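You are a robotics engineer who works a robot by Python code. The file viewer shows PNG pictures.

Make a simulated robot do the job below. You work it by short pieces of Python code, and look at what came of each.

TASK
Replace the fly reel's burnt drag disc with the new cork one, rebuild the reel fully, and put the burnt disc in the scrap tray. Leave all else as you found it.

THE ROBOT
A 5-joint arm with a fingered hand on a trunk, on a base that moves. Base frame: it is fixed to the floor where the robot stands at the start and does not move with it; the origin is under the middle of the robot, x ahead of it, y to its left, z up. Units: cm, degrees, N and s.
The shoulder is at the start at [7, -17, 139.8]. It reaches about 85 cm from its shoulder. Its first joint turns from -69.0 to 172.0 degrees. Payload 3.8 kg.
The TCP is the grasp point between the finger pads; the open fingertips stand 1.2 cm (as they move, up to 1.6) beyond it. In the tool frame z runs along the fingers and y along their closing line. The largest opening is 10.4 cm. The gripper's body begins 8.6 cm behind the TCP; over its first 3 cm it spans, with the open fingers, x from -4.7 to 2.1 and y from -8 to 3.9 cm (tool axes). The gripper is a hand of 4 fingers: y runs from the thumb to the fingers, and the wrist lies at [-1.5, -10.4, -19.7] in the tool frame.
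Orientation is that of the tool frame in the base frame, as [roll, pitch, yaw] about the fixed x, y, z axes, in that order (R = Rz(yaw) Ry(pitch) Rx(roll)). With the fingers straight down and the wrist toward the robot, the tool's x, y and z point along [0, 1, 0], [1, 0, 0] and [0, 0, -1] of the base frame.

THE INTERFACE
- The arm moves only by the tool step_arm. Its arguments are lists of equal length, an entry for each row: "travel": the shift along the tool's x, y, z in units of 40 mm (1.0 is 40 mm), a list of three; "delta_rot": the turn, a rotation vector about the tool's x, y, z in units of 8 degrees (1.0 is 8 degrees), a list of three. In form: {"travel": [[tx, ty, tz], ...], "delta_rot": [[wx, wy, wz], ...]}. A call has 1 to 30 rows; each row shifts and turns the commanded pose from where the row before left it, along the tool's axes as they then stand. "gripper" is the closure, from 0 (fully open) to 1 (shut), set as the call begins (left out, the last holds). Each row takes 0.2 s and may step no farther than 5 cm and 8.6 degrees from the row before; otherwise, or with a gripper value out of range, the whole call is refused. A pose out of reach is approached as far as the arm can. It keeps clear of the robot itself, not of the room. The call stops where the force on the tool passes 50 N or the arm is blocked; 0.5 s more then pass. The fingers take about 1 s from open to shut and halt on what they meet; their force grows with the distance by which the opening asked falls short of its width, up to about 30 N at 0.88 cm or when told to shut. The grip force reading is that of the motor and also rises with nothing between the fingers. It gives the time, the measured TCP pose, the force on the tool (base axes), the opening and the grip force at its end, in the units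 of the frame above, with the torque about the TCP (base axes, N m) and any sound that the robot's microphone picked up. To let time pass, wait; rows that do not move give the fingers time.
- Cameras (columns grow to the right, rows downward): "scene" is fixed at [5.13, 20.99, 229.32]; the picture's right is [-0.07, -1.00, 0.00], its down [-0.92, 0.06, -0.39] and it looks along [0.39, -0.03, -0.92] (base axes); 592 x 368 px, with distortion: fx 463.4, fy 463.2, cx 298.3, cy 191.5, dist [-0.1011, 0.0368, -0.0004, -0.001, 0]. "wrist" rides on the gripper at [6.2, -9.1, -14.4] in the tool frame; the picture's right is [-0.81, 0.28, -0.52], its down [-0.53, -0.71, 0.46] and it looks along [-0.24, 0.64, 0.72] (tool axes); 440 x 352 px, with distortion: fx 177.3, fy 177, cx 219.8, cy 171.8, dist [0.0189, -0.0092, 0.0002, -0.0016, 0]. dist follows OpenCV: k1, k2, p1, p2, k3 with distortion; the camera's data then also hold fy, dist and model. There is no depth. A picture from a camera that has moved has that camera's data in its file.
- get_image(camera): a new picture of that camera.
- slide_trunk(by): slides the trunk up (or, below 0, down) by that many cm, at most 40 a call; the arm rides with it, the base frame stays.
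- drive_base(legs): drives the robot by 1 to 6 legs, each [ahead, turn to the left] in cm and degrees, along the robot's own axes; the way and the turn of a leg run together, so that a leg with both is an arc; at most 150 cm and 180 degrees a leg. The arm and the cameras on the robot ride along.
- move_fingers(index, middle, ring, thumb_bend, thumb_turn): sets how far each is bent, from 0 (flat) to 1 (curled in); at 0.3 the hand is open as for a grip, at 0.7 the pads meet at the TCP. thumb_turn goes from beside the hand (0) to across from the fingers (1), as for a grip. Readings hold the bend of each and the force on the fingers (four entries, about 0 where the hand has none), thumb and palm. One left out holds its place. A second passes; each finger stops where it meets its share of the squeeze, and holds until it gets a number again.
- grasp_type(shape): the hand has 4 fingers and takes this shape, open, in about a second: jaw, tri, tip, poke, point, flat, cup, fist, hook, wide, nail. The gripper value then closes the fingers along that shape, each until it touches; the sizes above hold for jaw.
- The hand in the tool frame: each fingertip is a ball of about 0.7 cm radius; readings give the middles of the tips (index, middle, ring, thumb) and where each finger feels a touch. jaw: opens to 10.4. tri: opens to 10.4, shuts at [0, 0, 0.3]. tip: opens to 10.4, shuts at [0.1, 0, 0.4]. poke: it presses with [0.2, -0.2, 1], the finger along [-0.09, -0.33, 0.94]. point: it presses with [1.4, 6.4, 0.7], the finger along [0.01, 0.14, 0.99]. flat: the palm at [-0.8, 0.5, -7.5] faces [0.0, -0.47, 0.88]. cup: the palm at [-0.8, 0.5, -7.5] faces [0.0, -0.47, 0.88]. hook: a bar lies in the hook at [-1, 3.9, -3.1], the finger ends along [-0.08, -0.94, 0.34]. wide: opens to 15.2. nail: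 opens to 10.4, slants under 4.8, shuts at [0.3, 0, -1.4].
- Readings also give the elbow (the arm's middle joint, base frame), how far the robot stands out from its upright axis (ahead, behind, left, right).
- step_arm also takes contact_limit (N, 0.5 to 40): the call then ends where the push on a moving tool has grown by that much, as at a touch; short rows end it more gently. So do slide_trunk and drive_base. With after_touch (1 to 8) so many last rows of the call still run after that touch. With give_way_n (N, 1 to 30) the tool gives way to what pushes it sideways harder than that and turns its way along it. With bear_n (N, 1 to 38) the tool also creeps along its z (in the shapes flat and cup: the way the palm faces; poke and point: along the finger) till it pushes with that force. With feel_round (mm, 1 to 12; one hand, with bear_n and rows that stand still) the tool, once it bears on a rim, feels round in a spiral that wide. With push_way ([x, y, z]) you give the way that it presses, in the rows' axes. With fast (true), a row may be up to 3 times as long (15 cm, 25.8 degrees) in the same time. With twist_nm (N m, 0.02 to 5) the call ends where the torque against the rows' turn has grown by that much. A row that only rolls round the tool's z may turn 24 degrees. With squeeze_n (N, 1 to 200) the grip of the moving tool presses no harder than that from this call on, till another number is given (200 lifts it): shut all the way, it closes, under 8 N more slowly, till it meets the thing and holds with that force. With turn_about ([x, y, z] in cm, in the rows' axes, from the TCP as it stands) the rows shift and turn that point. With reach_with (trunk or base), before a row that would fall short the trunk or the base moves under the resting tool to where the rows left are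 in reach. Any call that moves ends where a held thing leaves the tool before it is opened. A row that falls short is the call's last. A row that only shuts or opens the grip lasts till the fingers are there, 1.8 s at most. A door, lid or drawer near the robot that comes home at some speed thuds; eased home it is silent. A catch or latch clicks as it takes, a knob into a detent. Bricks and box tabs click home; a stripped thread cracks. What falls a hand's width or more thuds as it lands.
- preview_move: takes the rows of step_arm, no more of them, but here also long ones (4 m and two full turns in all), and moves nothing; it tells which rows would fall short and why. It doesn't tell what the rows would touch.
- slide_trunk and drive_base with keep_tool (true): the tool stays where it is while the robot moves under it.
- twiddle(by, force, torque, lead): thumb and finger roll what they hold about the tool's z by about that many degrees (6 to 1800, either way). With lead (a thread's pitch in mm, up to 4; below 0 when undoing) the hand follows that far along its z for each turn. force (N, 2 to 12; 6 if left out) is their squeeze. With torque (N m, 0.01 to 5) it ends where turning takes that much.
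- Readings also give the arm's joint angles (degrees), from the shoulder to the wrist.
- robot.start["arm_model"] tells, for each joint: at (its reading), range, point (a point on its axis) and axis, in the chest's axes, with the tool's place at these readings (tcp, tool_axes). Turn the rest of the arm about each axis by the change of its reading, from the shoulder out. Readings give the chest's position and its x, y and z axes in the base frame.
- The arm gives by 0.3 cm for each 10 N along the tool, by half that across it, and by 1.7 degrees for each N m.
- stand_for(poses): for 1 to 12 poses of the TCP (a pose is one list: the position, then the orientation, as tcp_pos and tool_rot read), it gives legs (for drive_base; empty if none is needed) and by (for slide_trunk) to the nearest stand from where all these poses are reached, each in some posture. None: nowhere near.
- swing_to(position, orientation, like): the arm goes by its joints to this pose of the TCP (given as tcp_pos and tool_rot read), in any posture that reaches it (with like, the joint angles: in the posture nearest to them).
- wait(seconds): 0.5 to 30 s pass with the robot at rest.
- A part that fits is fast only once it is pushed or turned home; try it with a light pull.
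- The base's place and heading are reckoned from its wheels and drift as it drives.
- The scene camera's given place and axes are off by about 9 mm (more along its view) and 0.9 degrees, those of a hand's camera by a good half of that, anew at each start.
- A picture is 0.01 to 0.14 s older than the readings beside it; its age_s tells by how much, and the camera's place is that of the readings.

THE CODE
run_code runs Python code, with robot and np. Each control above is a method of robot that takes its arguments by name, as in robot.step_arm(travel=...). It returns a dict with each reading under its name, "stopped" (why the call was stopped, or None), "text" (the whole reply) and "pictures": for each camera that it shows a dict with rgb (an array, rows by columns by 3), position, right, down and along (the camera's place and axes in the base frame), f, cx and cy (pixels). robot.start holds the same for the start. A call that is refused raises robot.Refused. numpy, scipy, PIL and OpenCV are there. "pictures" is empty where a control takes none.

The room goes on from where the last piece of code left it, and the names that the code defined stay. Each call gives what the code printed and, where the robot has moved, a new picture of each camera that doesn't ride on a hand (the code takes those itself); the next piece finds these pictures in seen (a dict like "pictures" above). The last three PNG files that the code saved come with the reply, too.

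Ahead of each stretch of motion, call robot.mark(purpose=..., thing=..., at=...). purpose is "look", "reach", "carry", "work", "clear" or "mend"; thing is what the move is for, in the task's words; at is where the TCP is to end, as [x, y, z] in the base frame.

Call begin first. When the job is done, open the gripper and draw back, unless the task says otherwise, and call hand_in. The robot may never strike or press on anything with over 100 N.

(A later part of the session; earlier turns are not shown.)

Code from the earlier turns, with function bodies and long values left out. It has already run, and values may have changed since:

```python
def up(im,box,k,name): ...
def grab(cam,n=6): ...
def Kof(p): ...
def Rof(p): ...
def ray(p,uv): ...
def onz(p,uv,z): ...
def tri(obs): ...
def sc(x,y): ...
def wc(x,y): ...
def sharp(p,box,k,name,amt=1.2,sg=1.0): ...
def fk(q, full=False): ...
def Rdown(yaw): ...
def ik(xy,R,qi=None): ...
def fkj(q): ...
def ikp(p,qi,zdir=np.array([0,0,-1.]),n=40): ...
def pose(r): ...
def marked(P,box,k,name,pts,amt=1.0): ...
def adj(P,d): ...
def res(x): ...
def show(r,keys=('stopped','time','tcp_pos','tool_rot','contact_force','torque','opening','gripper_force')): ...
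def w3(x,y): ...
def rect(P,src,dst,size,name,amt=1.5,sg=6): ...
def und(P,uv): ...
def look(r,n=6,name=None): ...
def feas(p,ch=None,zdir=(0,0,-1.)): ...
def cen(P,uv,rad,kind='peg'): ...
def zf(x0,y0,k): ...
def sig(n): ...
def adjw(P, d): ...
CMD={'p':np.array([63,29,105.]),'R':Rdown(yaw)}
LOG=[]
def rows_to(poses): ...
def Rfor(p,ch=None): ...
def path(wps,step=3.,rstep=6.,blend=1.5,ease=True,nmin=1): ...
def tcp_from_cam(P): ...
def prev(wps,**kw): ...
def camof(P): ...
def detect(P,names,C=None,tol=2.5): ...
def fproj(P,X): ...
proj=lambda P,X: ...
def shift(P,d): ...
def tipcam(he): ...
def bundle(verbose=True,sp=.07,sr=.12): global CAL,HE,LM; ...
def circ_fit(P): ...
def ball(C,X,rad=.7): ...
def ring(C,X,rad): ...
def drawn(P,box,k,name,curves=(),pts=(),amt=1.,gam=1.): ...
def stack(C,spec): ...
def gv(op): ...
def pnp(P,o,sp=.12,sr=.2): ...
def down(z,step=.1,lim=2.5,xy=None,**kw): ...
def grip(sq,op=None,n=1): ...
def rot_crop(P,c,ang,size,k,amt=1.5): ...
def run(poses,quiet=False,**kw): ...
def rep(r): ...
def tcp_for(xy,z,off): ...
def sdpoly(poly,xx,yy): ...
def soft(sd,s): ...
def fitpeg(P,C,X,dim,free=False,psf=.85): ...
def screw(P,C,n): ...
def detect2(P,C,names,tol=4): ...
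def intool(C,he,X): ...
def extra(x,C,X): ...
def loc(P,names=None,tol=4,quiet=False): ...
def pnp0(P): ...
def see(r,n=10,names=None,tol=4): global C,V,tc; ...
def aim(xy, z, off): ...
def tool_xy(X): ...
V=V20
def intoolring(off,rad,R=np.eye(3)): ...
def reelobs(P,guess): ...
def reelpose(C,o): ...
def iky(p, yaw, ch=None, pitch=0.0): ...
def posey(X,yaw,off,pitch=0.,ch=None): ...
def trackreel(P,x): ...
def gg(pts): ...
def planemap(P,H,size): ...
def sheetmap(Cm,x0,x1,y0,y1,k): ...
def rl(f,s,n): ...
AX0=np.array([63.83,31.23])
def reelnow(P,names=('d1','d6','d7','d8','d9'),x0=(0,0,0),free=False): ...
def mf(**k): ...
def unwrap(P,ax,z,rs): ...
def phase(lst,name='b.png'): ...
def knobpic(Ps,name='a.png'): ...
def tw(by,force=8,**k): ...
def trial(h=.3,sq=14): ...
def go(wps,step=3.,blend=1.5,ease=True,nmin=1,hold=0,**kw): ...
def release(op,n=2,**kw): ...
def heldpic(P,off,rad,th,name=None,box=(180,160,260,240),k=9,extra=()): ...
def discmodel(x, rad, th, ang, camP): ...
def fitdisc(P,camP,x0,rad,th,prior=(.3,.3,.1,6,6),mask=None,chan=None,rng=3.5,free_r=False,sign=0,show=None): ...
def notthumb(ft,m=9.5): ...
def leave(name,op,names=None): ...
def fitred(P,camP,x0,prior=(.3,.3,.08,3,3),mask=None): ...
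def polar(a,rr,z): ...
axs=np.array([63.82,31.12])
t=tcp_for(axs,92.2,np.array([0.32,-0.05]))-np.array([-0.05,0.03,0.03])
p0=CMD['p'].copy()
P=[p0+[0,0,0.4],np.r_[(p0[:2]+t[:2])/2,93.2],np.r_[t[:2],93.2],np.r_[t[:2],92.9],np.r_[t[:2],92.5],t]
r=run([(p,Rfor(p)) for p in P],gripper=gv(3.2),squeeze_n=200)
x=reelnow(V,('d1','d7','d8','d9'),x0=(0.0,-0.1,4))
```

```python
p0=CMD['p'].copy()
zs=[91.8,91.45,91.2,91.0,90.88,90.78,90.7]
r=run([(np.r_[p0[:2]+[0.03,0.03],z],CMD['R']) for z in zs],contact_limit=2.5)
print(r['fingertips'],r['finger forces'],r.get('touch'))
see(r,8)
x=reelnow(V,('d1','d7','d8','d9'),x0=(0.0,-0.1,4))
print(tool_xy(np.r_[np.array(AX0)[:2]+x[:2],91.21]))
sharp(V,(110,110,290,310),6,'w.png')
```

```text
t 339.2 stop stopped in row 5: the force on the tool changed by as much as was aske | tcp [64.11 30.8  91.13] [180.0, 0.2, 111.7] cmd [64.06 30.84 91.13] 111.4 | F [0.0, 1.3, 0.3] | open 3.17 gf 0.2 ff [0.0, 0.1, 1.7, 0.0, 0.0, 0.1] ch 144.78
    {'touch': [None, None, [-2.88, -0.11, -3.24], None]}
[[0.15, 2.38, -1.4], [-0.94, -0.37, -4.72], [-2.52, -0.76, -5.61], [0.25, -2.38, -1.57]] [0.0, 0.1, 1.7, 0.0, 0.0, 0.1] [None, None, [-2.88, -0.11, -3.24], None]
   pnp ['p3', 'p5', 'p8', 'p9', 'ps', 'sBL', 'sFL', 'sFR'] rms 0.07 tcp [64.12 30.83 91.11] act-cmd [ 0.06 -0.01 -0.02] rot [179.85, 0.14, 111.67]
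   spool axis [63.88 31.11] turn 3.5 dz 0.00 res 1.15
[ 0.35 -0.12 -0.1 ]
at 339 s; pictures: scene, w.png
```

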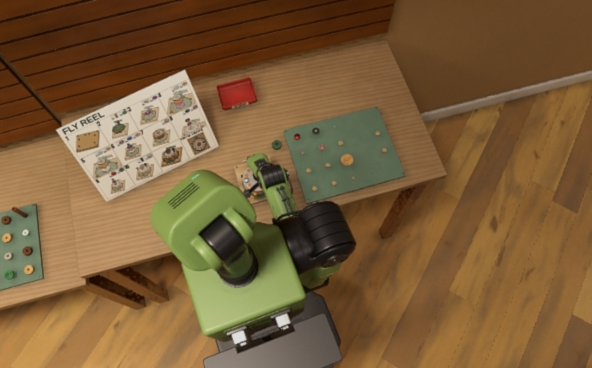

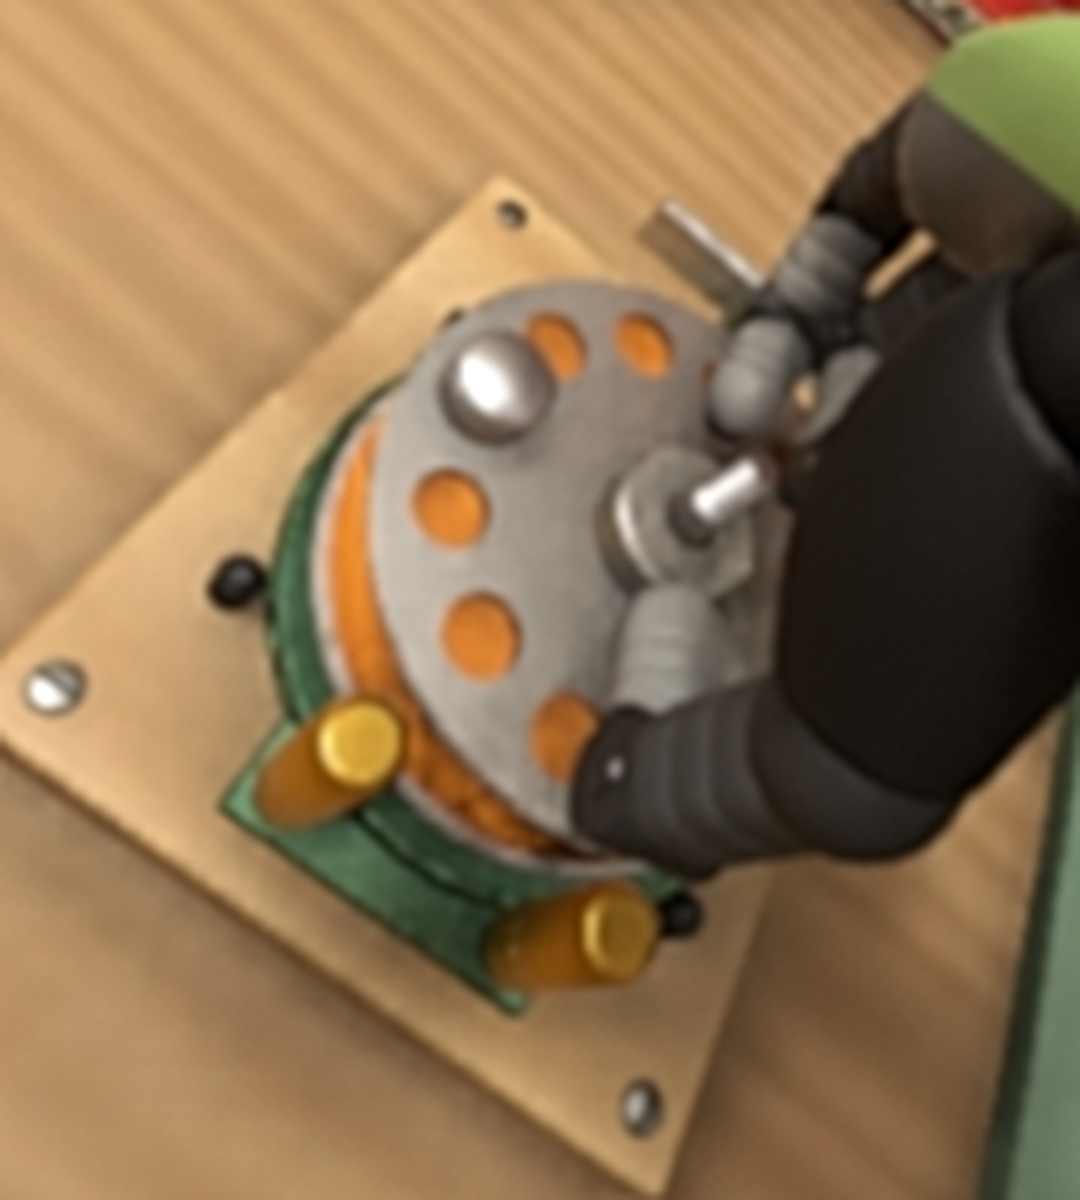

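```python
p0=CMD['p'].copy(); ty=CMD['R'][:,1]; R=CMD['R']
robot.mark(purpose='work',thing='fly reel spool',at=list(p0-1.2*ty+[0,0,0.25]))
P=[p0-s*ty+np.array([0,0,z]) for s,z in ((0.2,0.2),(0.5,0.25),(0.85,0.25),(1.2,0.25))]
r=run([(p,Rfor(p)) for p in P],contact_limit=4)
print(r['finger forces'],r.get('touch'))
if not r['stopped']:
    robot.mark(purpose='reach',thing='fly reel spool',at=[p0[0],p0[1],90.55])
    P=[p0-s*ty+np.array([0,0,z]) for s,z in ((0.7,0.25),(0.25,0.22),(0.05,0.1),(0.05,-0.1))]
    r=run([(p,Rfor(p)) for p in P],contact_limit=3)
    print(r['finger forces'],r.get('touch'))
see(r,8)
x=reelnow(V,('d1','d8','d9'),x0=(0.0,-0.1,-10))
print(tool_xy(np.r_[np.array(AX0)[:2]+x[:2],91.21]))
sharp(V,(110,110,290,310),6,'w.png')
```

```text
t 340.5 stop  | tcp [63.08 30.5  91.49] [179.7, 0.0, 111.2] cmd [62.95 30.4  91.38] 111.2 | F [1.6, 0.5, 0.8] | open 3.35 gf 0.1 ff [2.2, 0.0, 0.1, 0.0, 0.0, 0.0] ch 144.78
    {'touch': [[0.22, 2.22, -0.64], None, None, None]}
[2.2, 0.0, 0.1, 0.0, 0.0, 0.0] [[0.22, 2.22, -0.64], None, None, None]
t 342.2 stop  | tcp [63.94 30.87 90.97] [179.8, -0.2, 111.3] cmd [64.02 30.82 91.03] 111.3 | F [0.5, -0.7, 1.7] | open 3.16 gf 0.1 ff [0.0, 0.0, 1.6, 0.1, 0.1, 0.1] ch 144.78
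    {'touch': [None, None, [-2.8, -0.47, -3.23], None]}
[0.0, 0.0, 1.6, 0.1, 0.1, 0.1] [None, None, [-2.8, -0.47, -3.23], None]
   pnp ['p3', 'p5', 'p8', 'p9', 'ps', 'sBL', 'sFL', 'sFR'] rms 0.07 tcp [63.96 30.86 91.11] act-cmd [-0.06  0.04  0.08] rot [179.82, -0.18, 111.36]
   spool axis [63.8  31.16] turn -0.2 dz 0.00 res 0.5
[ 0.34 -0.04 -0.1 ]
at 342 s; pictures: scene, w.png
```

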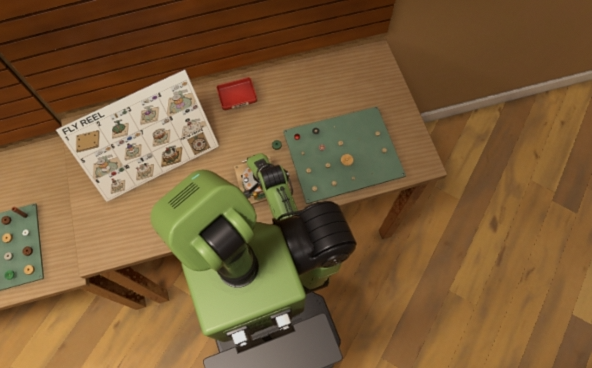

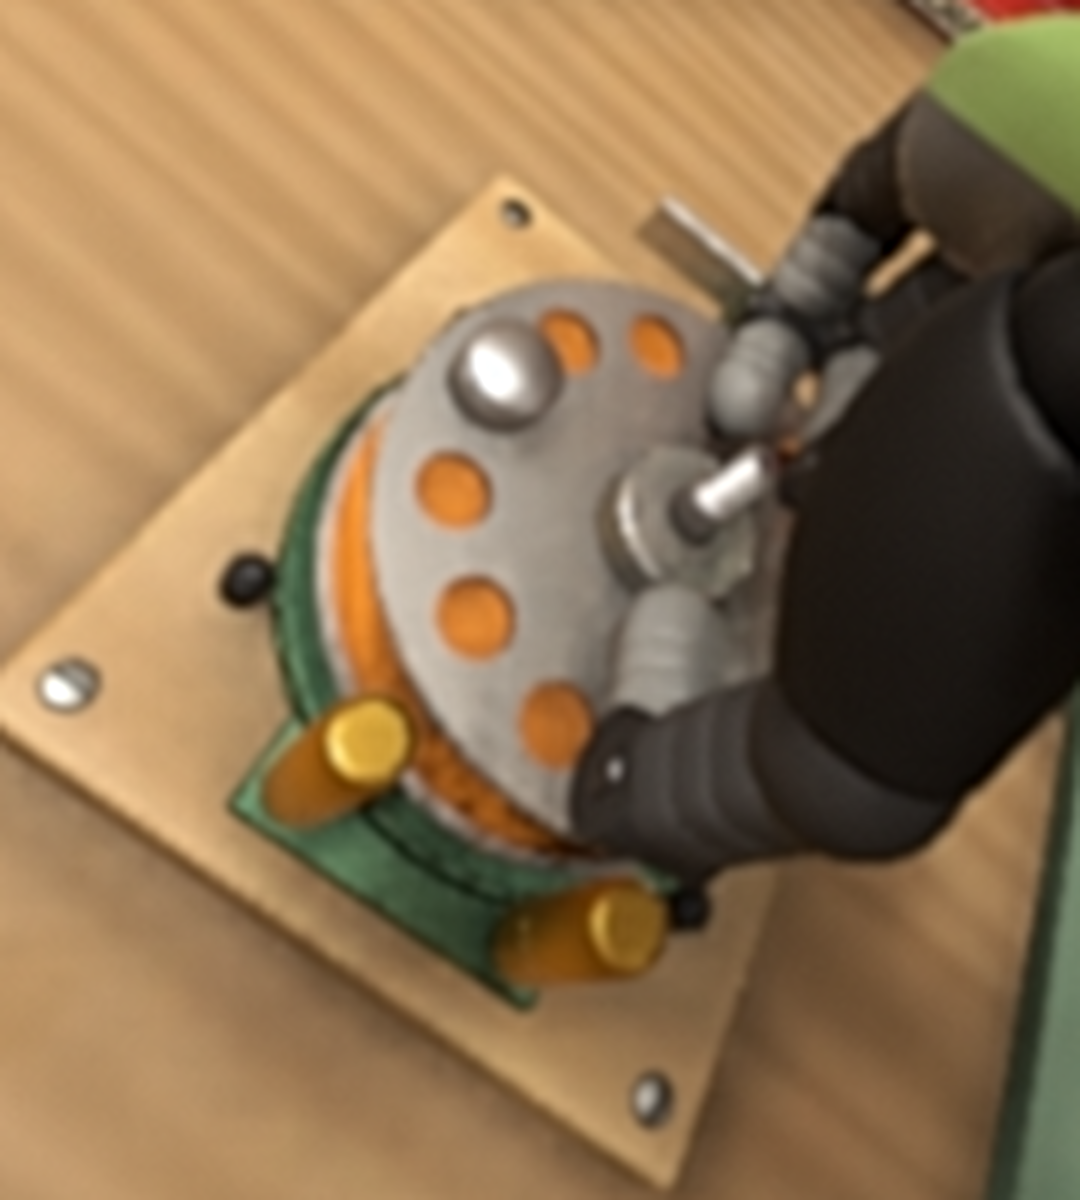

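```python
robot.mark(purpose='work',thing='fly reel spool',at=list(CMD['p']))
r=robot.twiddle(by=28,force=4)
print(r['text'])
see(r,8)
sharp(V,(110,110,290,310),6,'w.png')
```

```text
time: 351.8
tcp_pos: [63.87, 30.97, 90.98]
tool_rot: [179.8, -0.3, 111.3]
contact_force: [0.1, 0.4, 0.7]
mean force: [1.04, -0.18, 1.79]
torque: [0.0, -0.02, 0.04]
opening: 2.77
gripper_force: 0.0
shape: nail
bend: [0.71, 0.93, 0.95, 0.5, 1.0]
finger forces: [0.1, 0.0, 0.0, 0.1, 0.0, 0.0]
fingertips: [[0.62, 2.08, -1.27], [-0.88, -0.36, -4.85], [-2.47, -0.62, -5.56], [-0.26, -2.08, -1.52]]
joint angles: [-5.3, -3.8, 0.0, 101.2, 0.0, -59.0, -6.0]
elbow: [27.32, 17.51, 110.56]
trunk travel left (down, up): [-90.0, 4.0]
robot x, y, heading: [16.22, 30.02, 17.2]
stands out: [51.9, 27.2, 30.9, 30.9]
chest position: [16.54, 29.66, 144.78]
chest axes: [[0.9566, 0.2914, -0.0001], [-0.2914, 0.9566, 0.0001], [0.0001, -0.0001, 1.0]]
fingers rolled: 26.0
strokes: 3
   pnp ['p3', 'p5', 'p8', 'p9', 'ps', 'sBL', 'sFL', 'sFR'] rms 0.05 tcp [63.9  30.94 90.98] act-cmd [-0.12  0.11 -0.05] rot [179.81, -0.23, 111.38]
at 352 s; pictures: scene, w.png
```

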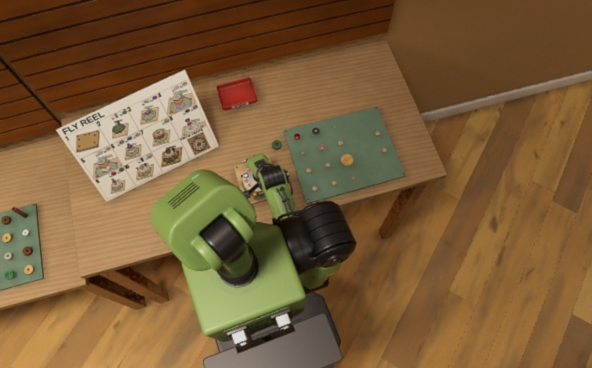

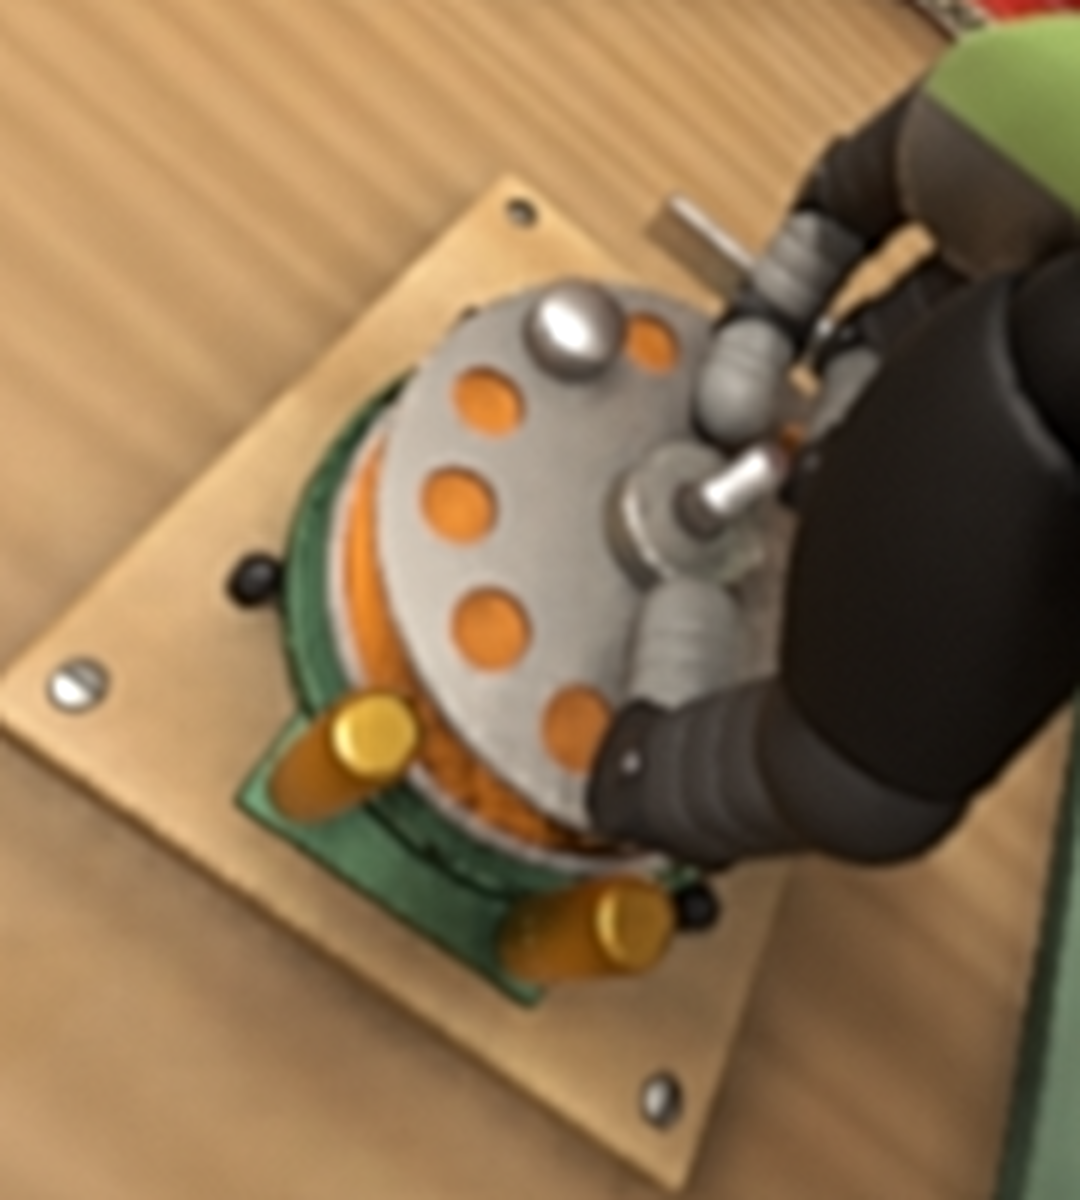

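```python
robot.mark(purpose='reach',thing='fly reel spool',at=[CMD['p'][0],CMD['p'][1],90.55])
x=reelnow(V,('d7','d8','d9'),x0=(0.0,-0.1,-26))
p0=CMD['p'].copy()
zs=[90.95,90.83,90.72,90.62,90.55]
r=run([(np.r_[p0[:2]+[0.04,-0.03],z],CMD['R']) for z in zs],contact_limit=2.5,gripper=gv(3.1))
print(r['fingertips'],r['finger forces'],r.get('touch'))
see(r,8)
x=reelnow(V,('d7','d8','d9'),x0=x[:3])
print(tool_xy(np.r_[np.array(AX0)[:2]+x[:2],91.21]))
sharp(V,(110,110,290,310),6,'w.png')
```

```text
spool axis [63.78 31.2 ] turn -26.3 dz 0.00 res 0.04
t 353.2 stop  | tcp [64.09 30.8  90.58] [179.7, -0.1, 111.2] cmd [64.06 30.79 90.55] 111.3 | F [-0.8, 0.6, 1.9] | open 3.05 gf 0.0 ff [1.3, 0.0, 0.0, 0.0, 0.5, 0.0] ch 144.78
    {'touch': [[0.62, 1.81, -0.72], None, None, [0.16, -2.37, -0.65]]}
[[0.19, 2.12, -1.42], [-0.86, -0.51, -4.73], [-2.51, -0.77, -5.5], [0.14, -2.3, -1.54]] [1.3, 0.0, 0.0, 0.0, 0.5, 0.0] [[0.62, 1.81, -0.72], None, None, [0.16, -2.37, -0.65]]
   pnp ['p5', 'p8', 'p9', 'ps', 'sBL', 'sFL', 'sFR'] rms 0.27 tcp [64.05 30.82 90.63] act-cmd [-0.    0.03  0.08] rot [179.78, -0.21, 111.25]
   spool axis [63.81 31.21] turn -26.1 dz 0.00 res 0.15
[ 0.46 -0.08 -0.58]
at 353 s; pictures: scene, w.png
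```

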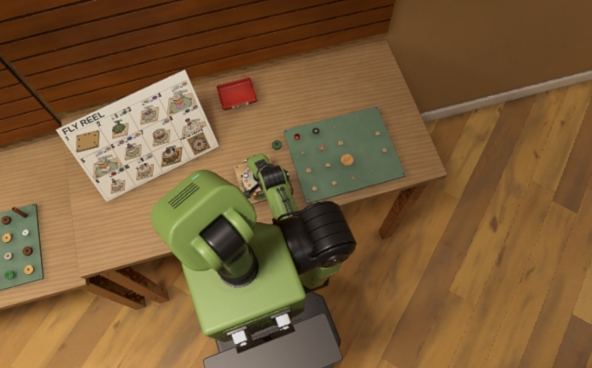

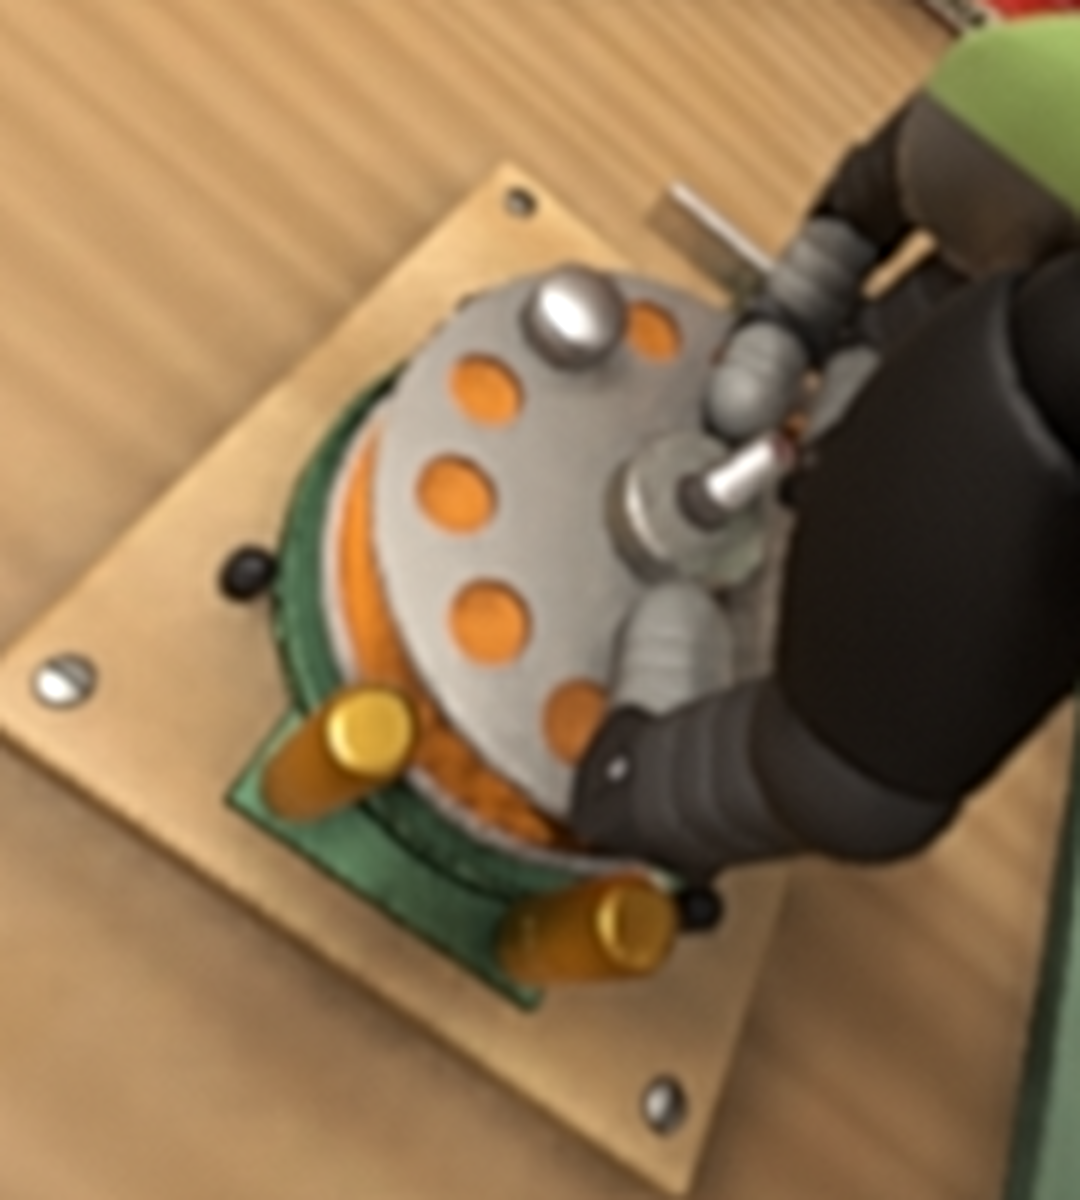

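```python
p=CMD['p']+0.16*CMD['R'][:,0]
r=run([(p,CMD['R'])],quiet=True)
r=grip(20,n=4)
print(r.get('mean force'),r['finger forces'],r.get('touch'))
see(r,8,names=['p3','p5','p8','p9','ps','sBL','sFL','sFR'])
x=reelnow(V,('d7','d8','d9'),x0=x[:3],free=True)
print(tool_xy(np.r_[np.array(AX0)[:2]+x[:2],91.21]))
sharp(V,(110,110,290,310),6,'w.png')
```

```text
t 355.0 stop  | tcp [63.96 30.94 90.68] [179.7, -0.2, 111.2] cmd [64.   30.94 90.55] 111.3 | F [2.1, -2.8, 4.3] | open 1.98 gf 19.9 ff [19.3, 0.0, 0.1, 0.0, 18.6, 0.0] ch 144.64
    {'mean force': [0.55, -0.42, 3.09], 'touch': [[0.7, 1.18, -0.91], None, None, [0.04, -1.31, -1.1]]}
   tips [[0.55, 1.59, -1.39], [-0.77, -0.35, -5.21], [-2.48, -0.62, -5.96], [0.13, -1.84, -1.56]]
[0.55, -0.42, 3.09] [19.3, 0.0, 0.1, 0.0, 18.6, 0.0] [[0.7, 1.18, -0.91], None, None, [0.04, -1.31, -1.1]]
   pnp ['p5', 'p8', 'p9', 'sBL', 'sFL', 'sFR'] rms 0.04 tcp [63.96 30.94 90.57] act-cmd [-0.04 -0.    0.02] rot [179.69, -0.16, 111.31]
   spool axis [63.68 31.22] turn -21.1 dz 0.08 res 0.12
[ 0.37 -0.15 -0.64]
at 355 s; pictures: scene, w.png
```

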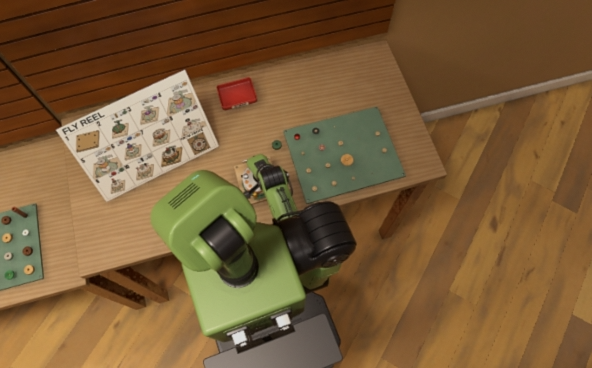

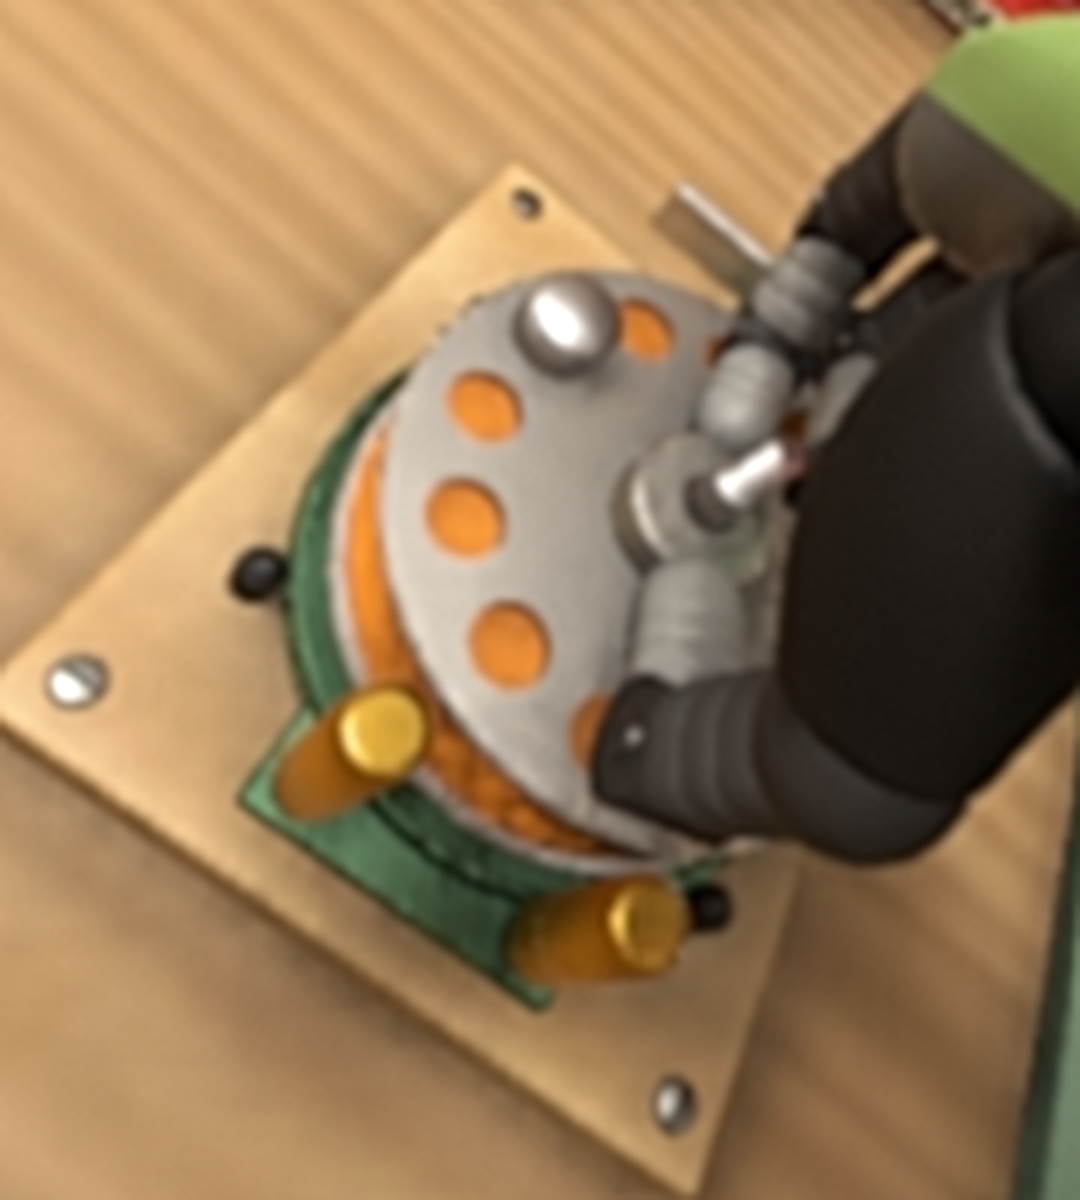

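```python
p0=CMD['p'].copy()
robot.mark(purpose='carry',thing='fly reel spool',at=[82.5,32.5,88.5])
r=run([(p0+np.array([0,0,z]),CMD['R']) for z in (0.15,0.35,0.6,0.85,0.85,0.85)])
print(r.get('mean force'),r['fingertips'],r['finger forces'],r.get('touch'),r['torque'])
see(r,8,names=['p3','p5','p8','p9','ps','sBL','sFL','sFR'])
x=reelnow(V,('d7','d8','d9'),x0=x[:3],free=True)
sharp(V,(110,110,290,310),6,'w.png')
```

```text
t 356.4 stop  | tcp [63.97 30.97 91.35] [179.8, -0.3, 111.3] cmd [64.   30.94 91.4 ] 111.3 | F [1.0, -2.9, -1.3] | open 1.8 gf 20.2 ff [17.3, 0.0, 0.0, 0.0, 18.0, 0.0] ch 144.75
    {'mean force': [0.66, -2.73, -1.71], 'touch': [[0.73, 1.2, -0.88], None, None, [-0.04, -1.22, -1.06]]}
[0.66, -2.73, -1.71] [[0.8, 1.6, -1.33], [-0.69, -0.31, -5.86], [-2.53, -0.41, -6.5], [0.11, -1.79, -1.5]] [17.3, 0.0, 0.0, 0.0, 18.0, 0.0] [[0.73, 1.2, -0.88], None, None, [-0.04, -1.22, -1.06]] [0.01, -0.02, -0.04]
   pnp ['p3', 'p5', 'p8', 'p9', 'ps', 'sBL', 'sFL', 'sFR'] rms 0.05 tcp [63.95 30.91 91.4 ] act-cmd [-0.05 -0.03  0.  ] rot [179.83, -0.27, 111.44]
   spool axis [63.7  31.32] turn -9.9 dz 0.79 res 0.1
at 356 s; pictures: scene, w.png
```

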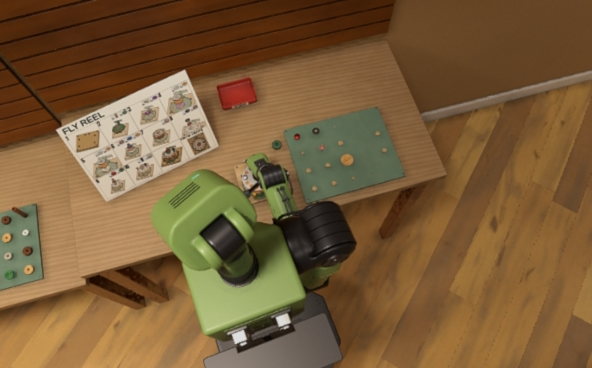

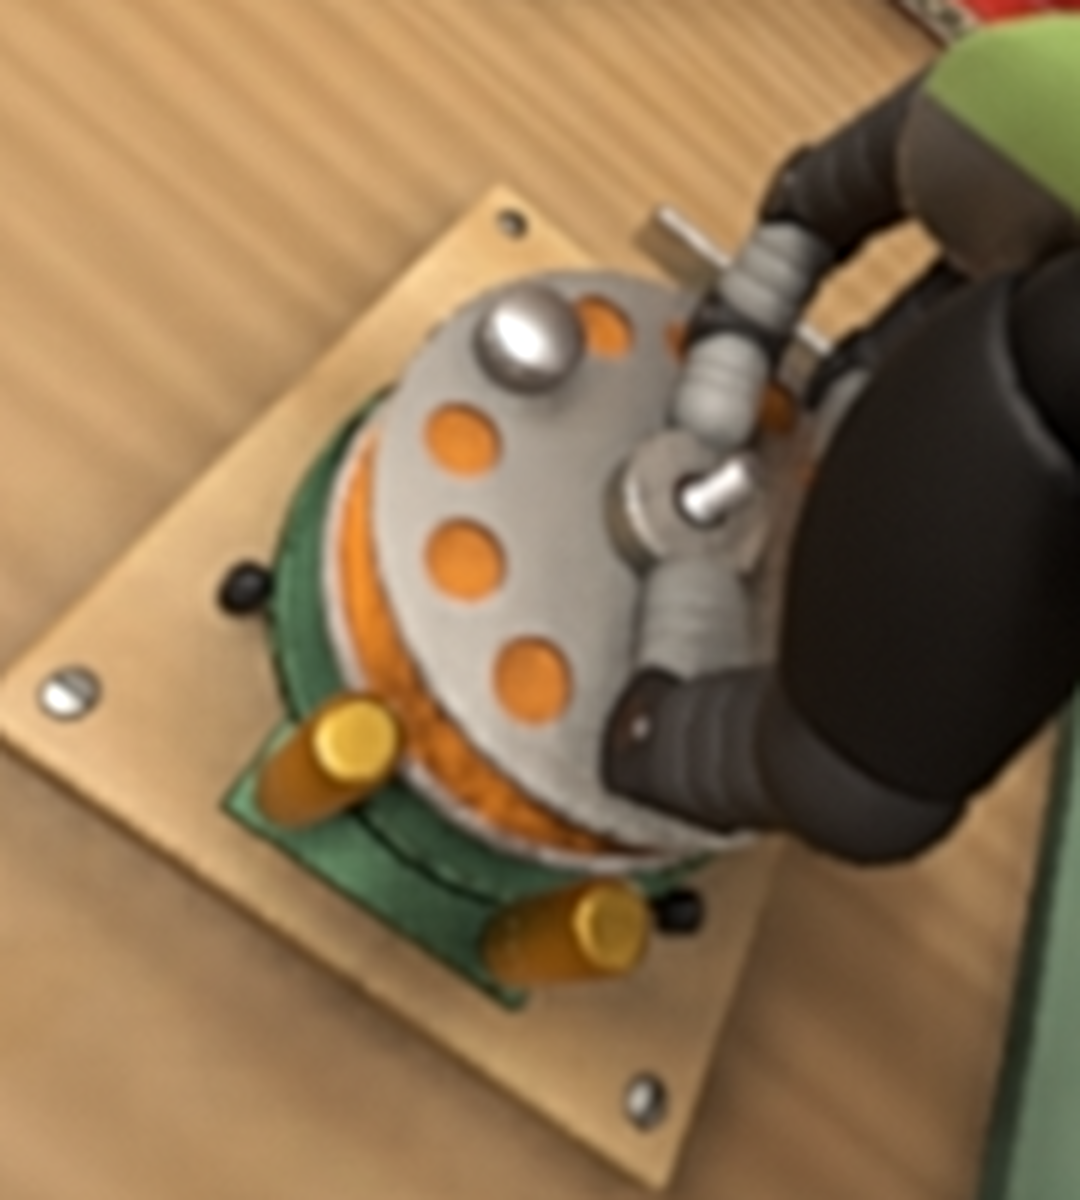

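```python
p0=CMD['p'].copy()
r=run([(p0+np.array([0,0,z]),CMD['R']) for z in (0.1,0.25,0.4,0.5,0.5,0.5)],gripper=1.0,squeeze_n=10)
print(r.get('mean force'),r['fingertips'],r['finger forces'],r.get('touch'),r['torque'])
see(r,8,names=['p3','p5','p8','p9','ps','sBL','sFL','sFR'])
x=reelnow(V,('d7','d8','d9'),x0=x[:3],free=True) if False else None
sharp(V,(110,110,290,310),6,'w.png')
```

```text
t 357.7 stop  | tcp [63.89 31.1  91.81] [180.0, -0.2, 111.5] cmd [64.   30.94 91.9 ] 111.3 | F [0.4, -0.8, -1.5] | open 1.81 gf 10.2 ff [9.7, 0.1, 0.0, 0.0, 10.0, 0.0] ch 144.75
    {'mean force': [0.29, -1.65, -1.07], 'touch': [[0.42, 1.14, -1.08], None, None, [0.21, -1.3, -0.99]]}
[0.29, -1.65, -1.07] [[0.32, 1.74, -1.28], [-0.81, -0.2, -5.93], [-2.47, -0.38, -6.63], [0.43, -1.84, -1.53]] [9.7, 0.1, 0.0, 0.0, 10.0, 0.0] [[0.42, 1.14, -1.08], None, None, [0.21, -1.3, -0.99]] [0.01, -0.01, -0.01]
   pnp ['p3', 'p5', 'p8', 'p9', 'ps', 'sBL', 'sFL', 'sFR'] rms 0.06 tcp [63.97 30.98 91.85] act-cmd [-0.03  0.04 -0.05] rot [179.79, -0.33, 111.44]
at 358 s; pictures: scene, w.png
```

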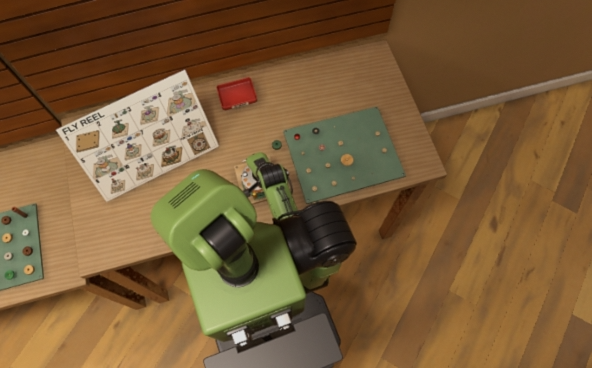

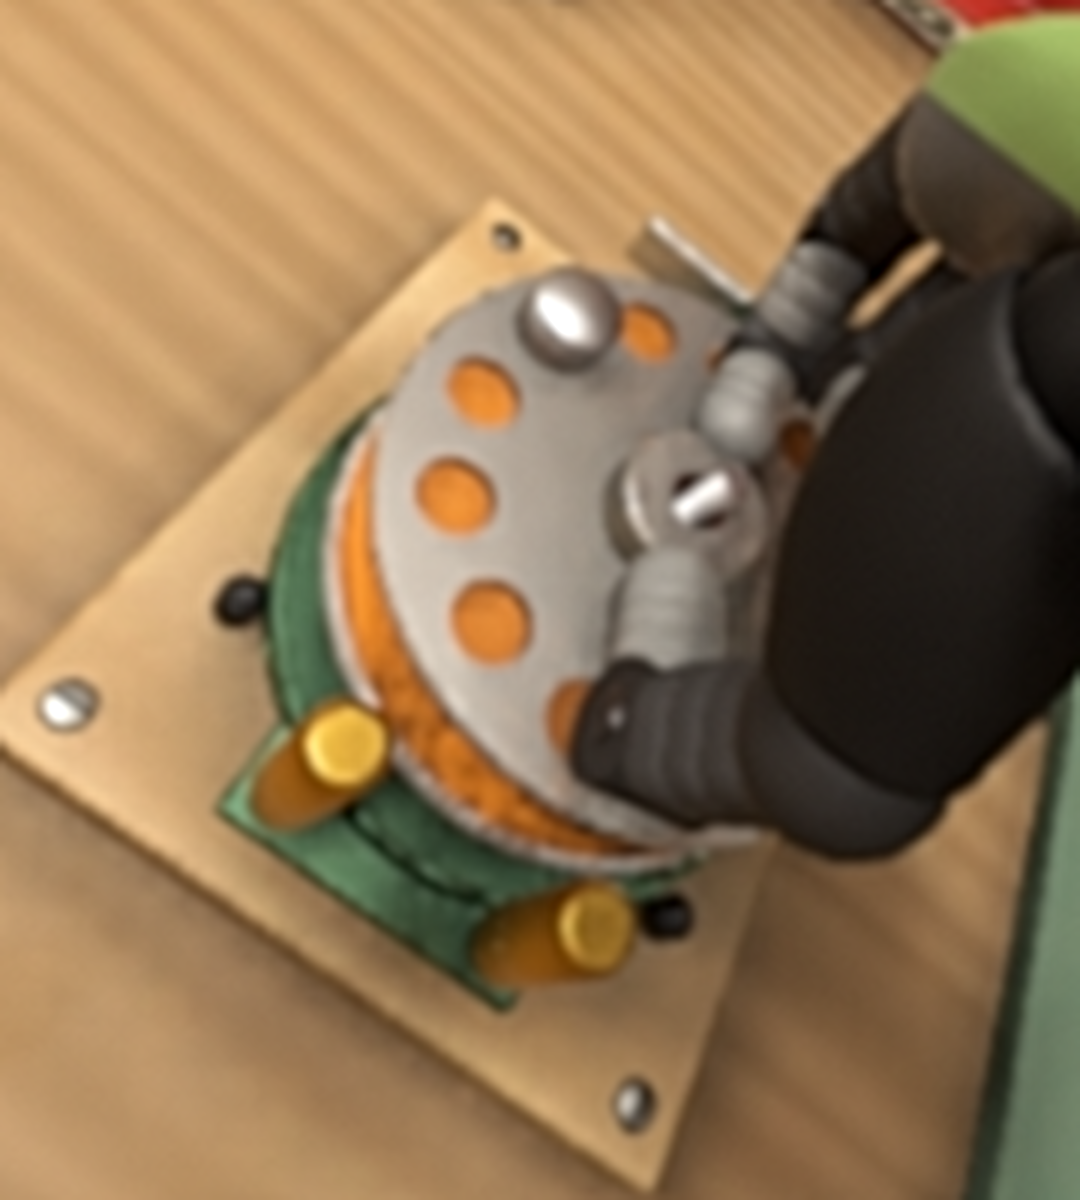

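```python
p0=CMD['p'].copy()
for q in ([81.5,33,97],[81.5,33,87],[80.5,33,87]): print(q,feas(np.array(q,float)))
r=run([(p0+np.array([0,0,z]),CMD['R']) for z in (0.3,0.75,1.3,1.9,2.5,3.1,3.7,4.3,4.8,5.0,5.0)])
print(r.get('mean force'),r['fingertips'],r['finger forces'],r.get('touch'),r['torque'])
see(r,8)
sharp(V,(110,110,290,310),6,'w.png')
```

```text
[81.5, 33, 97] (array([ 25.15218081,   0.32333747,  73.69937116, -61.85473445,
         0.50095781]), np.float64(106.49016469044973), np.float64(0.0006725169835108249), array([[-2.83850751e-01,  9.58868474e-01,  1.01490331e-07],
       [ 9.58868474e-01,  2.83850751e-01,  4.62312130e-08],
       [ 1.55215460e-08,  1.10438643e-07, -1.00000000e+00]]))
[81.5, 33, 87] (array([ 28.35181666,   0.27426594,  47.99815856, -39.35275524,
         0.41589692]), np.float64(106.5654410904276), np.float64(9.045404875182704e-07), array([[-2.85110287e-01,  9.58494718e-01,  3.88129668e-09],
       [ 9.58494718e-01,  2.85110287e-01,  1.88332000e-09],
       [ 6.98554402e-10,  4.25715650e-09, -1.00000000e+00]]))
[80.5, 33, 87] (array([ 2.59588016e+01,  4.31779007e-02,  5.20021778e+01, -4.09627404e+01,
        7.92082161e-02]), np.float64(106.94558043918614), np.float64(0.0002361932888405921), array([[-2.91463274e-01,  9.56582019e-01,  1.65022450e-07],
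       [ 9.56582019e-01,  2.91463274e-01,  8.38421032e-08],
       [ 3.21038648e-08,  1.82294402e-07, -1.00000000e+00]]))
t 360.2 stop  | tcp [64.01 30.97 96.81] [179.9, -0.5, 111.7] cmd [64.   30.94 96.9 ] 111.3 | F [1.0, 0.1, -0.6] | open 1.8 gf 9.9 ff [9.3, 0.0, 0.0, 0.1, 9.5, 0.0] ch 144.66
    {'touch': [[0.42, 1.26, -1.19], None, None, [0.2, -1.2, -1.19]]}
None [[0.28, 1.61, -1.3], [-0.81, -0.2, -5.93], [-2.47, -0.38, -6.63], [0.18, -1.77, -1.51]] [9.3, 0.0, 0.0, 0.1, 9.5, 0.0] [[0.42, 1.26, -1.19], None, None, [0.2, -1.2, -1.19]] [0.02, -0.01, -0.03]
   pnp ['p3', 'p5', 'p8', 'p9', 'ps', 'sFL', 'sFR'] rms 0.05 tcp [64.01 30.94 96.89] act-cmd [ 0.01 -0.   -0.01] rot [179.78, -0.58, 111.56]
at 360 s; pictures: scene, w.png
```

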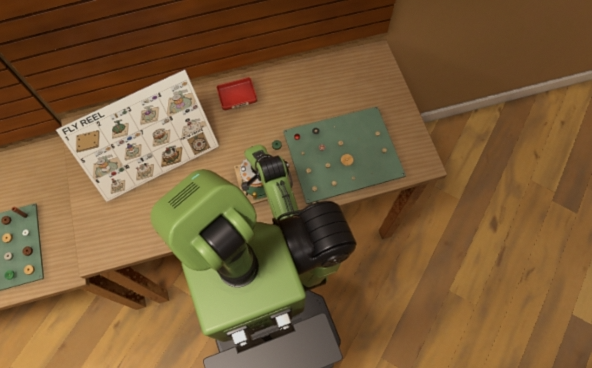

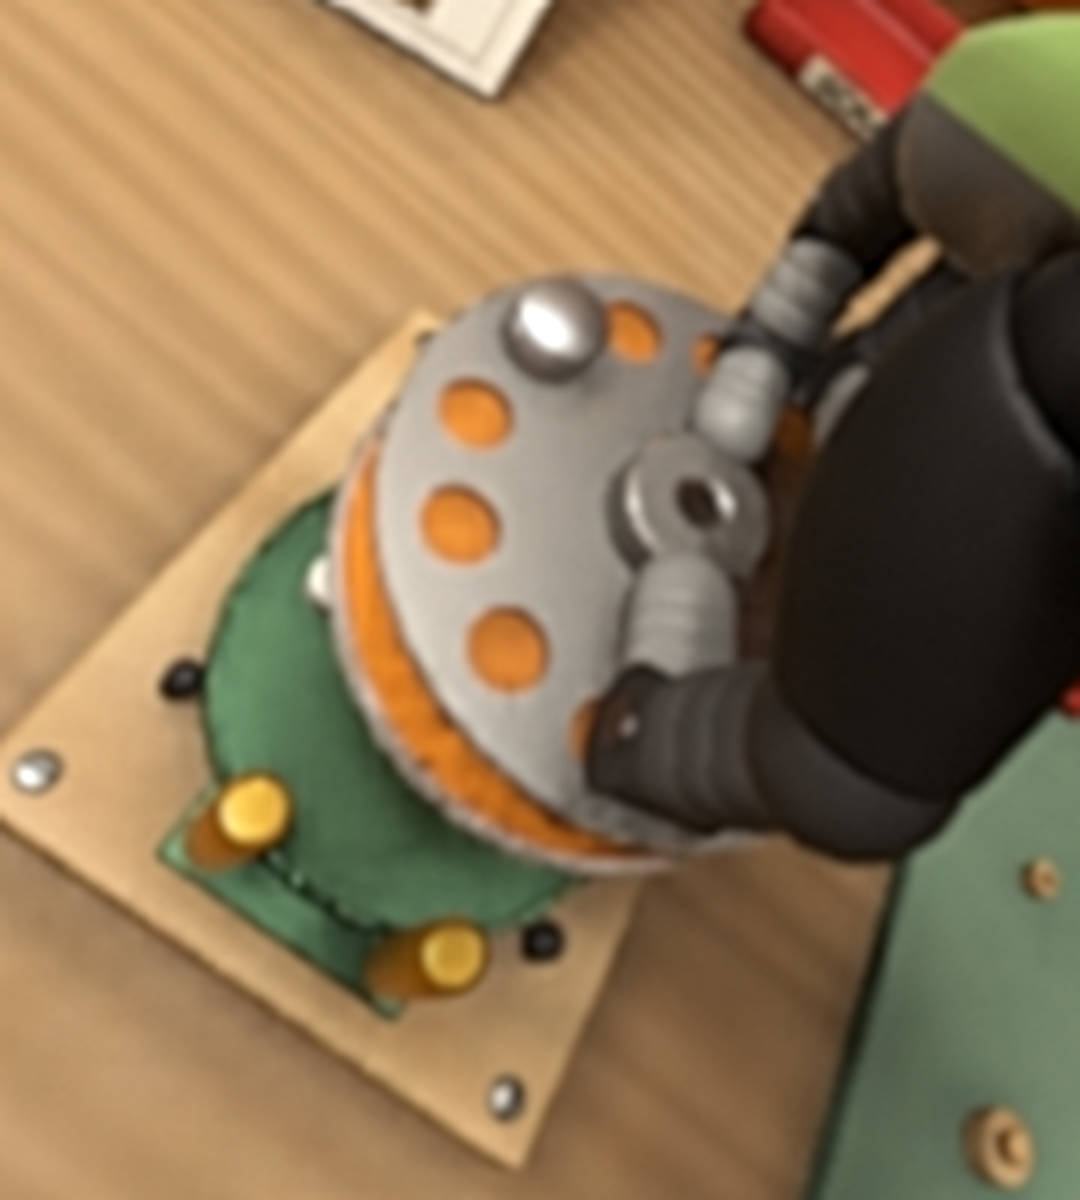

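```python
p0=CMD['p'].copy()
robot.mark(purpose='carry',thing='fly reel spool',at=[80.5,33,87.4])
r=go([p0+[3,0.4,0.2],np.array([76,32.4,96.5]),np.array([80.5,33,93.5]),np.array([80.5,33,89.6])],step=1.6,blend=2.0)
print(r['fingertips'],r['finger forces'],r.get('touch'))
r=down(86.6,step=0.16,lim=2.0)
print(r['fingertips'],r['finger forces'],r.get('touch'))
w=grab('wrist',6); sharp(w,(60,60,360,330),4,'w.png')
```

```text
t 364.2 stop  | tcp [80.36 33.01 89.55] [-179.9, 0.0, 107.2] cmd [80.5 33.  89.6] 106.9 | F [0.4, 0.2, -0.7] | open 1.8 gf 9.7 ff [9.4, 0.0, 0.0, 0.0, 9.3, 0.0] ch 144.66
    {'touch': [[0.33, 1.23, -1.2], None, None, [0.13, -1.26, -1.17]]}
[[0.28, 1.61, -1.3], [-0.81, -0.2, -5.93], [-2.47, -0.38, -6.63], [0.18, -1.77, -1.51]] [9.4, 0.0, 0.0, 0.0, 9.3, 0.0] [[0.33, 1.23, -1.2], None, None, [0.13, -1.26, -1.17]]
t 367.2 stop stopped in row 13: the force on the tool changed by as much as was ask | tcp [80.51 33.14 87.98] [180.0, 0.0, 107.2] cmd [80.5  33.   87.98] 106.9 | F [0.2, -0.4, 1.1] | open 1.86 gf 10.3 ff [11.3, 0.1, 0.0, 0.0, 10.6, 0.0] ch 144.66
    {'touch': [[0.11, 1.2, -1.08], None, None, [0.03, -1.35, -1.17]]}
[[0.26, 1.51, -1.45], [-0.81, -0.2, -5.93], [-2.47, -0.38, -6.63], [0.18, -1.77, -1.51]] [11.3, 0.1, 0.0, 0.0, 10.6, 0.0] [[0.11, 1.2, -1.08], None, None, [0.03, -1.35, -1.17]]
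at 367 s; pictures: scene, w.png
```

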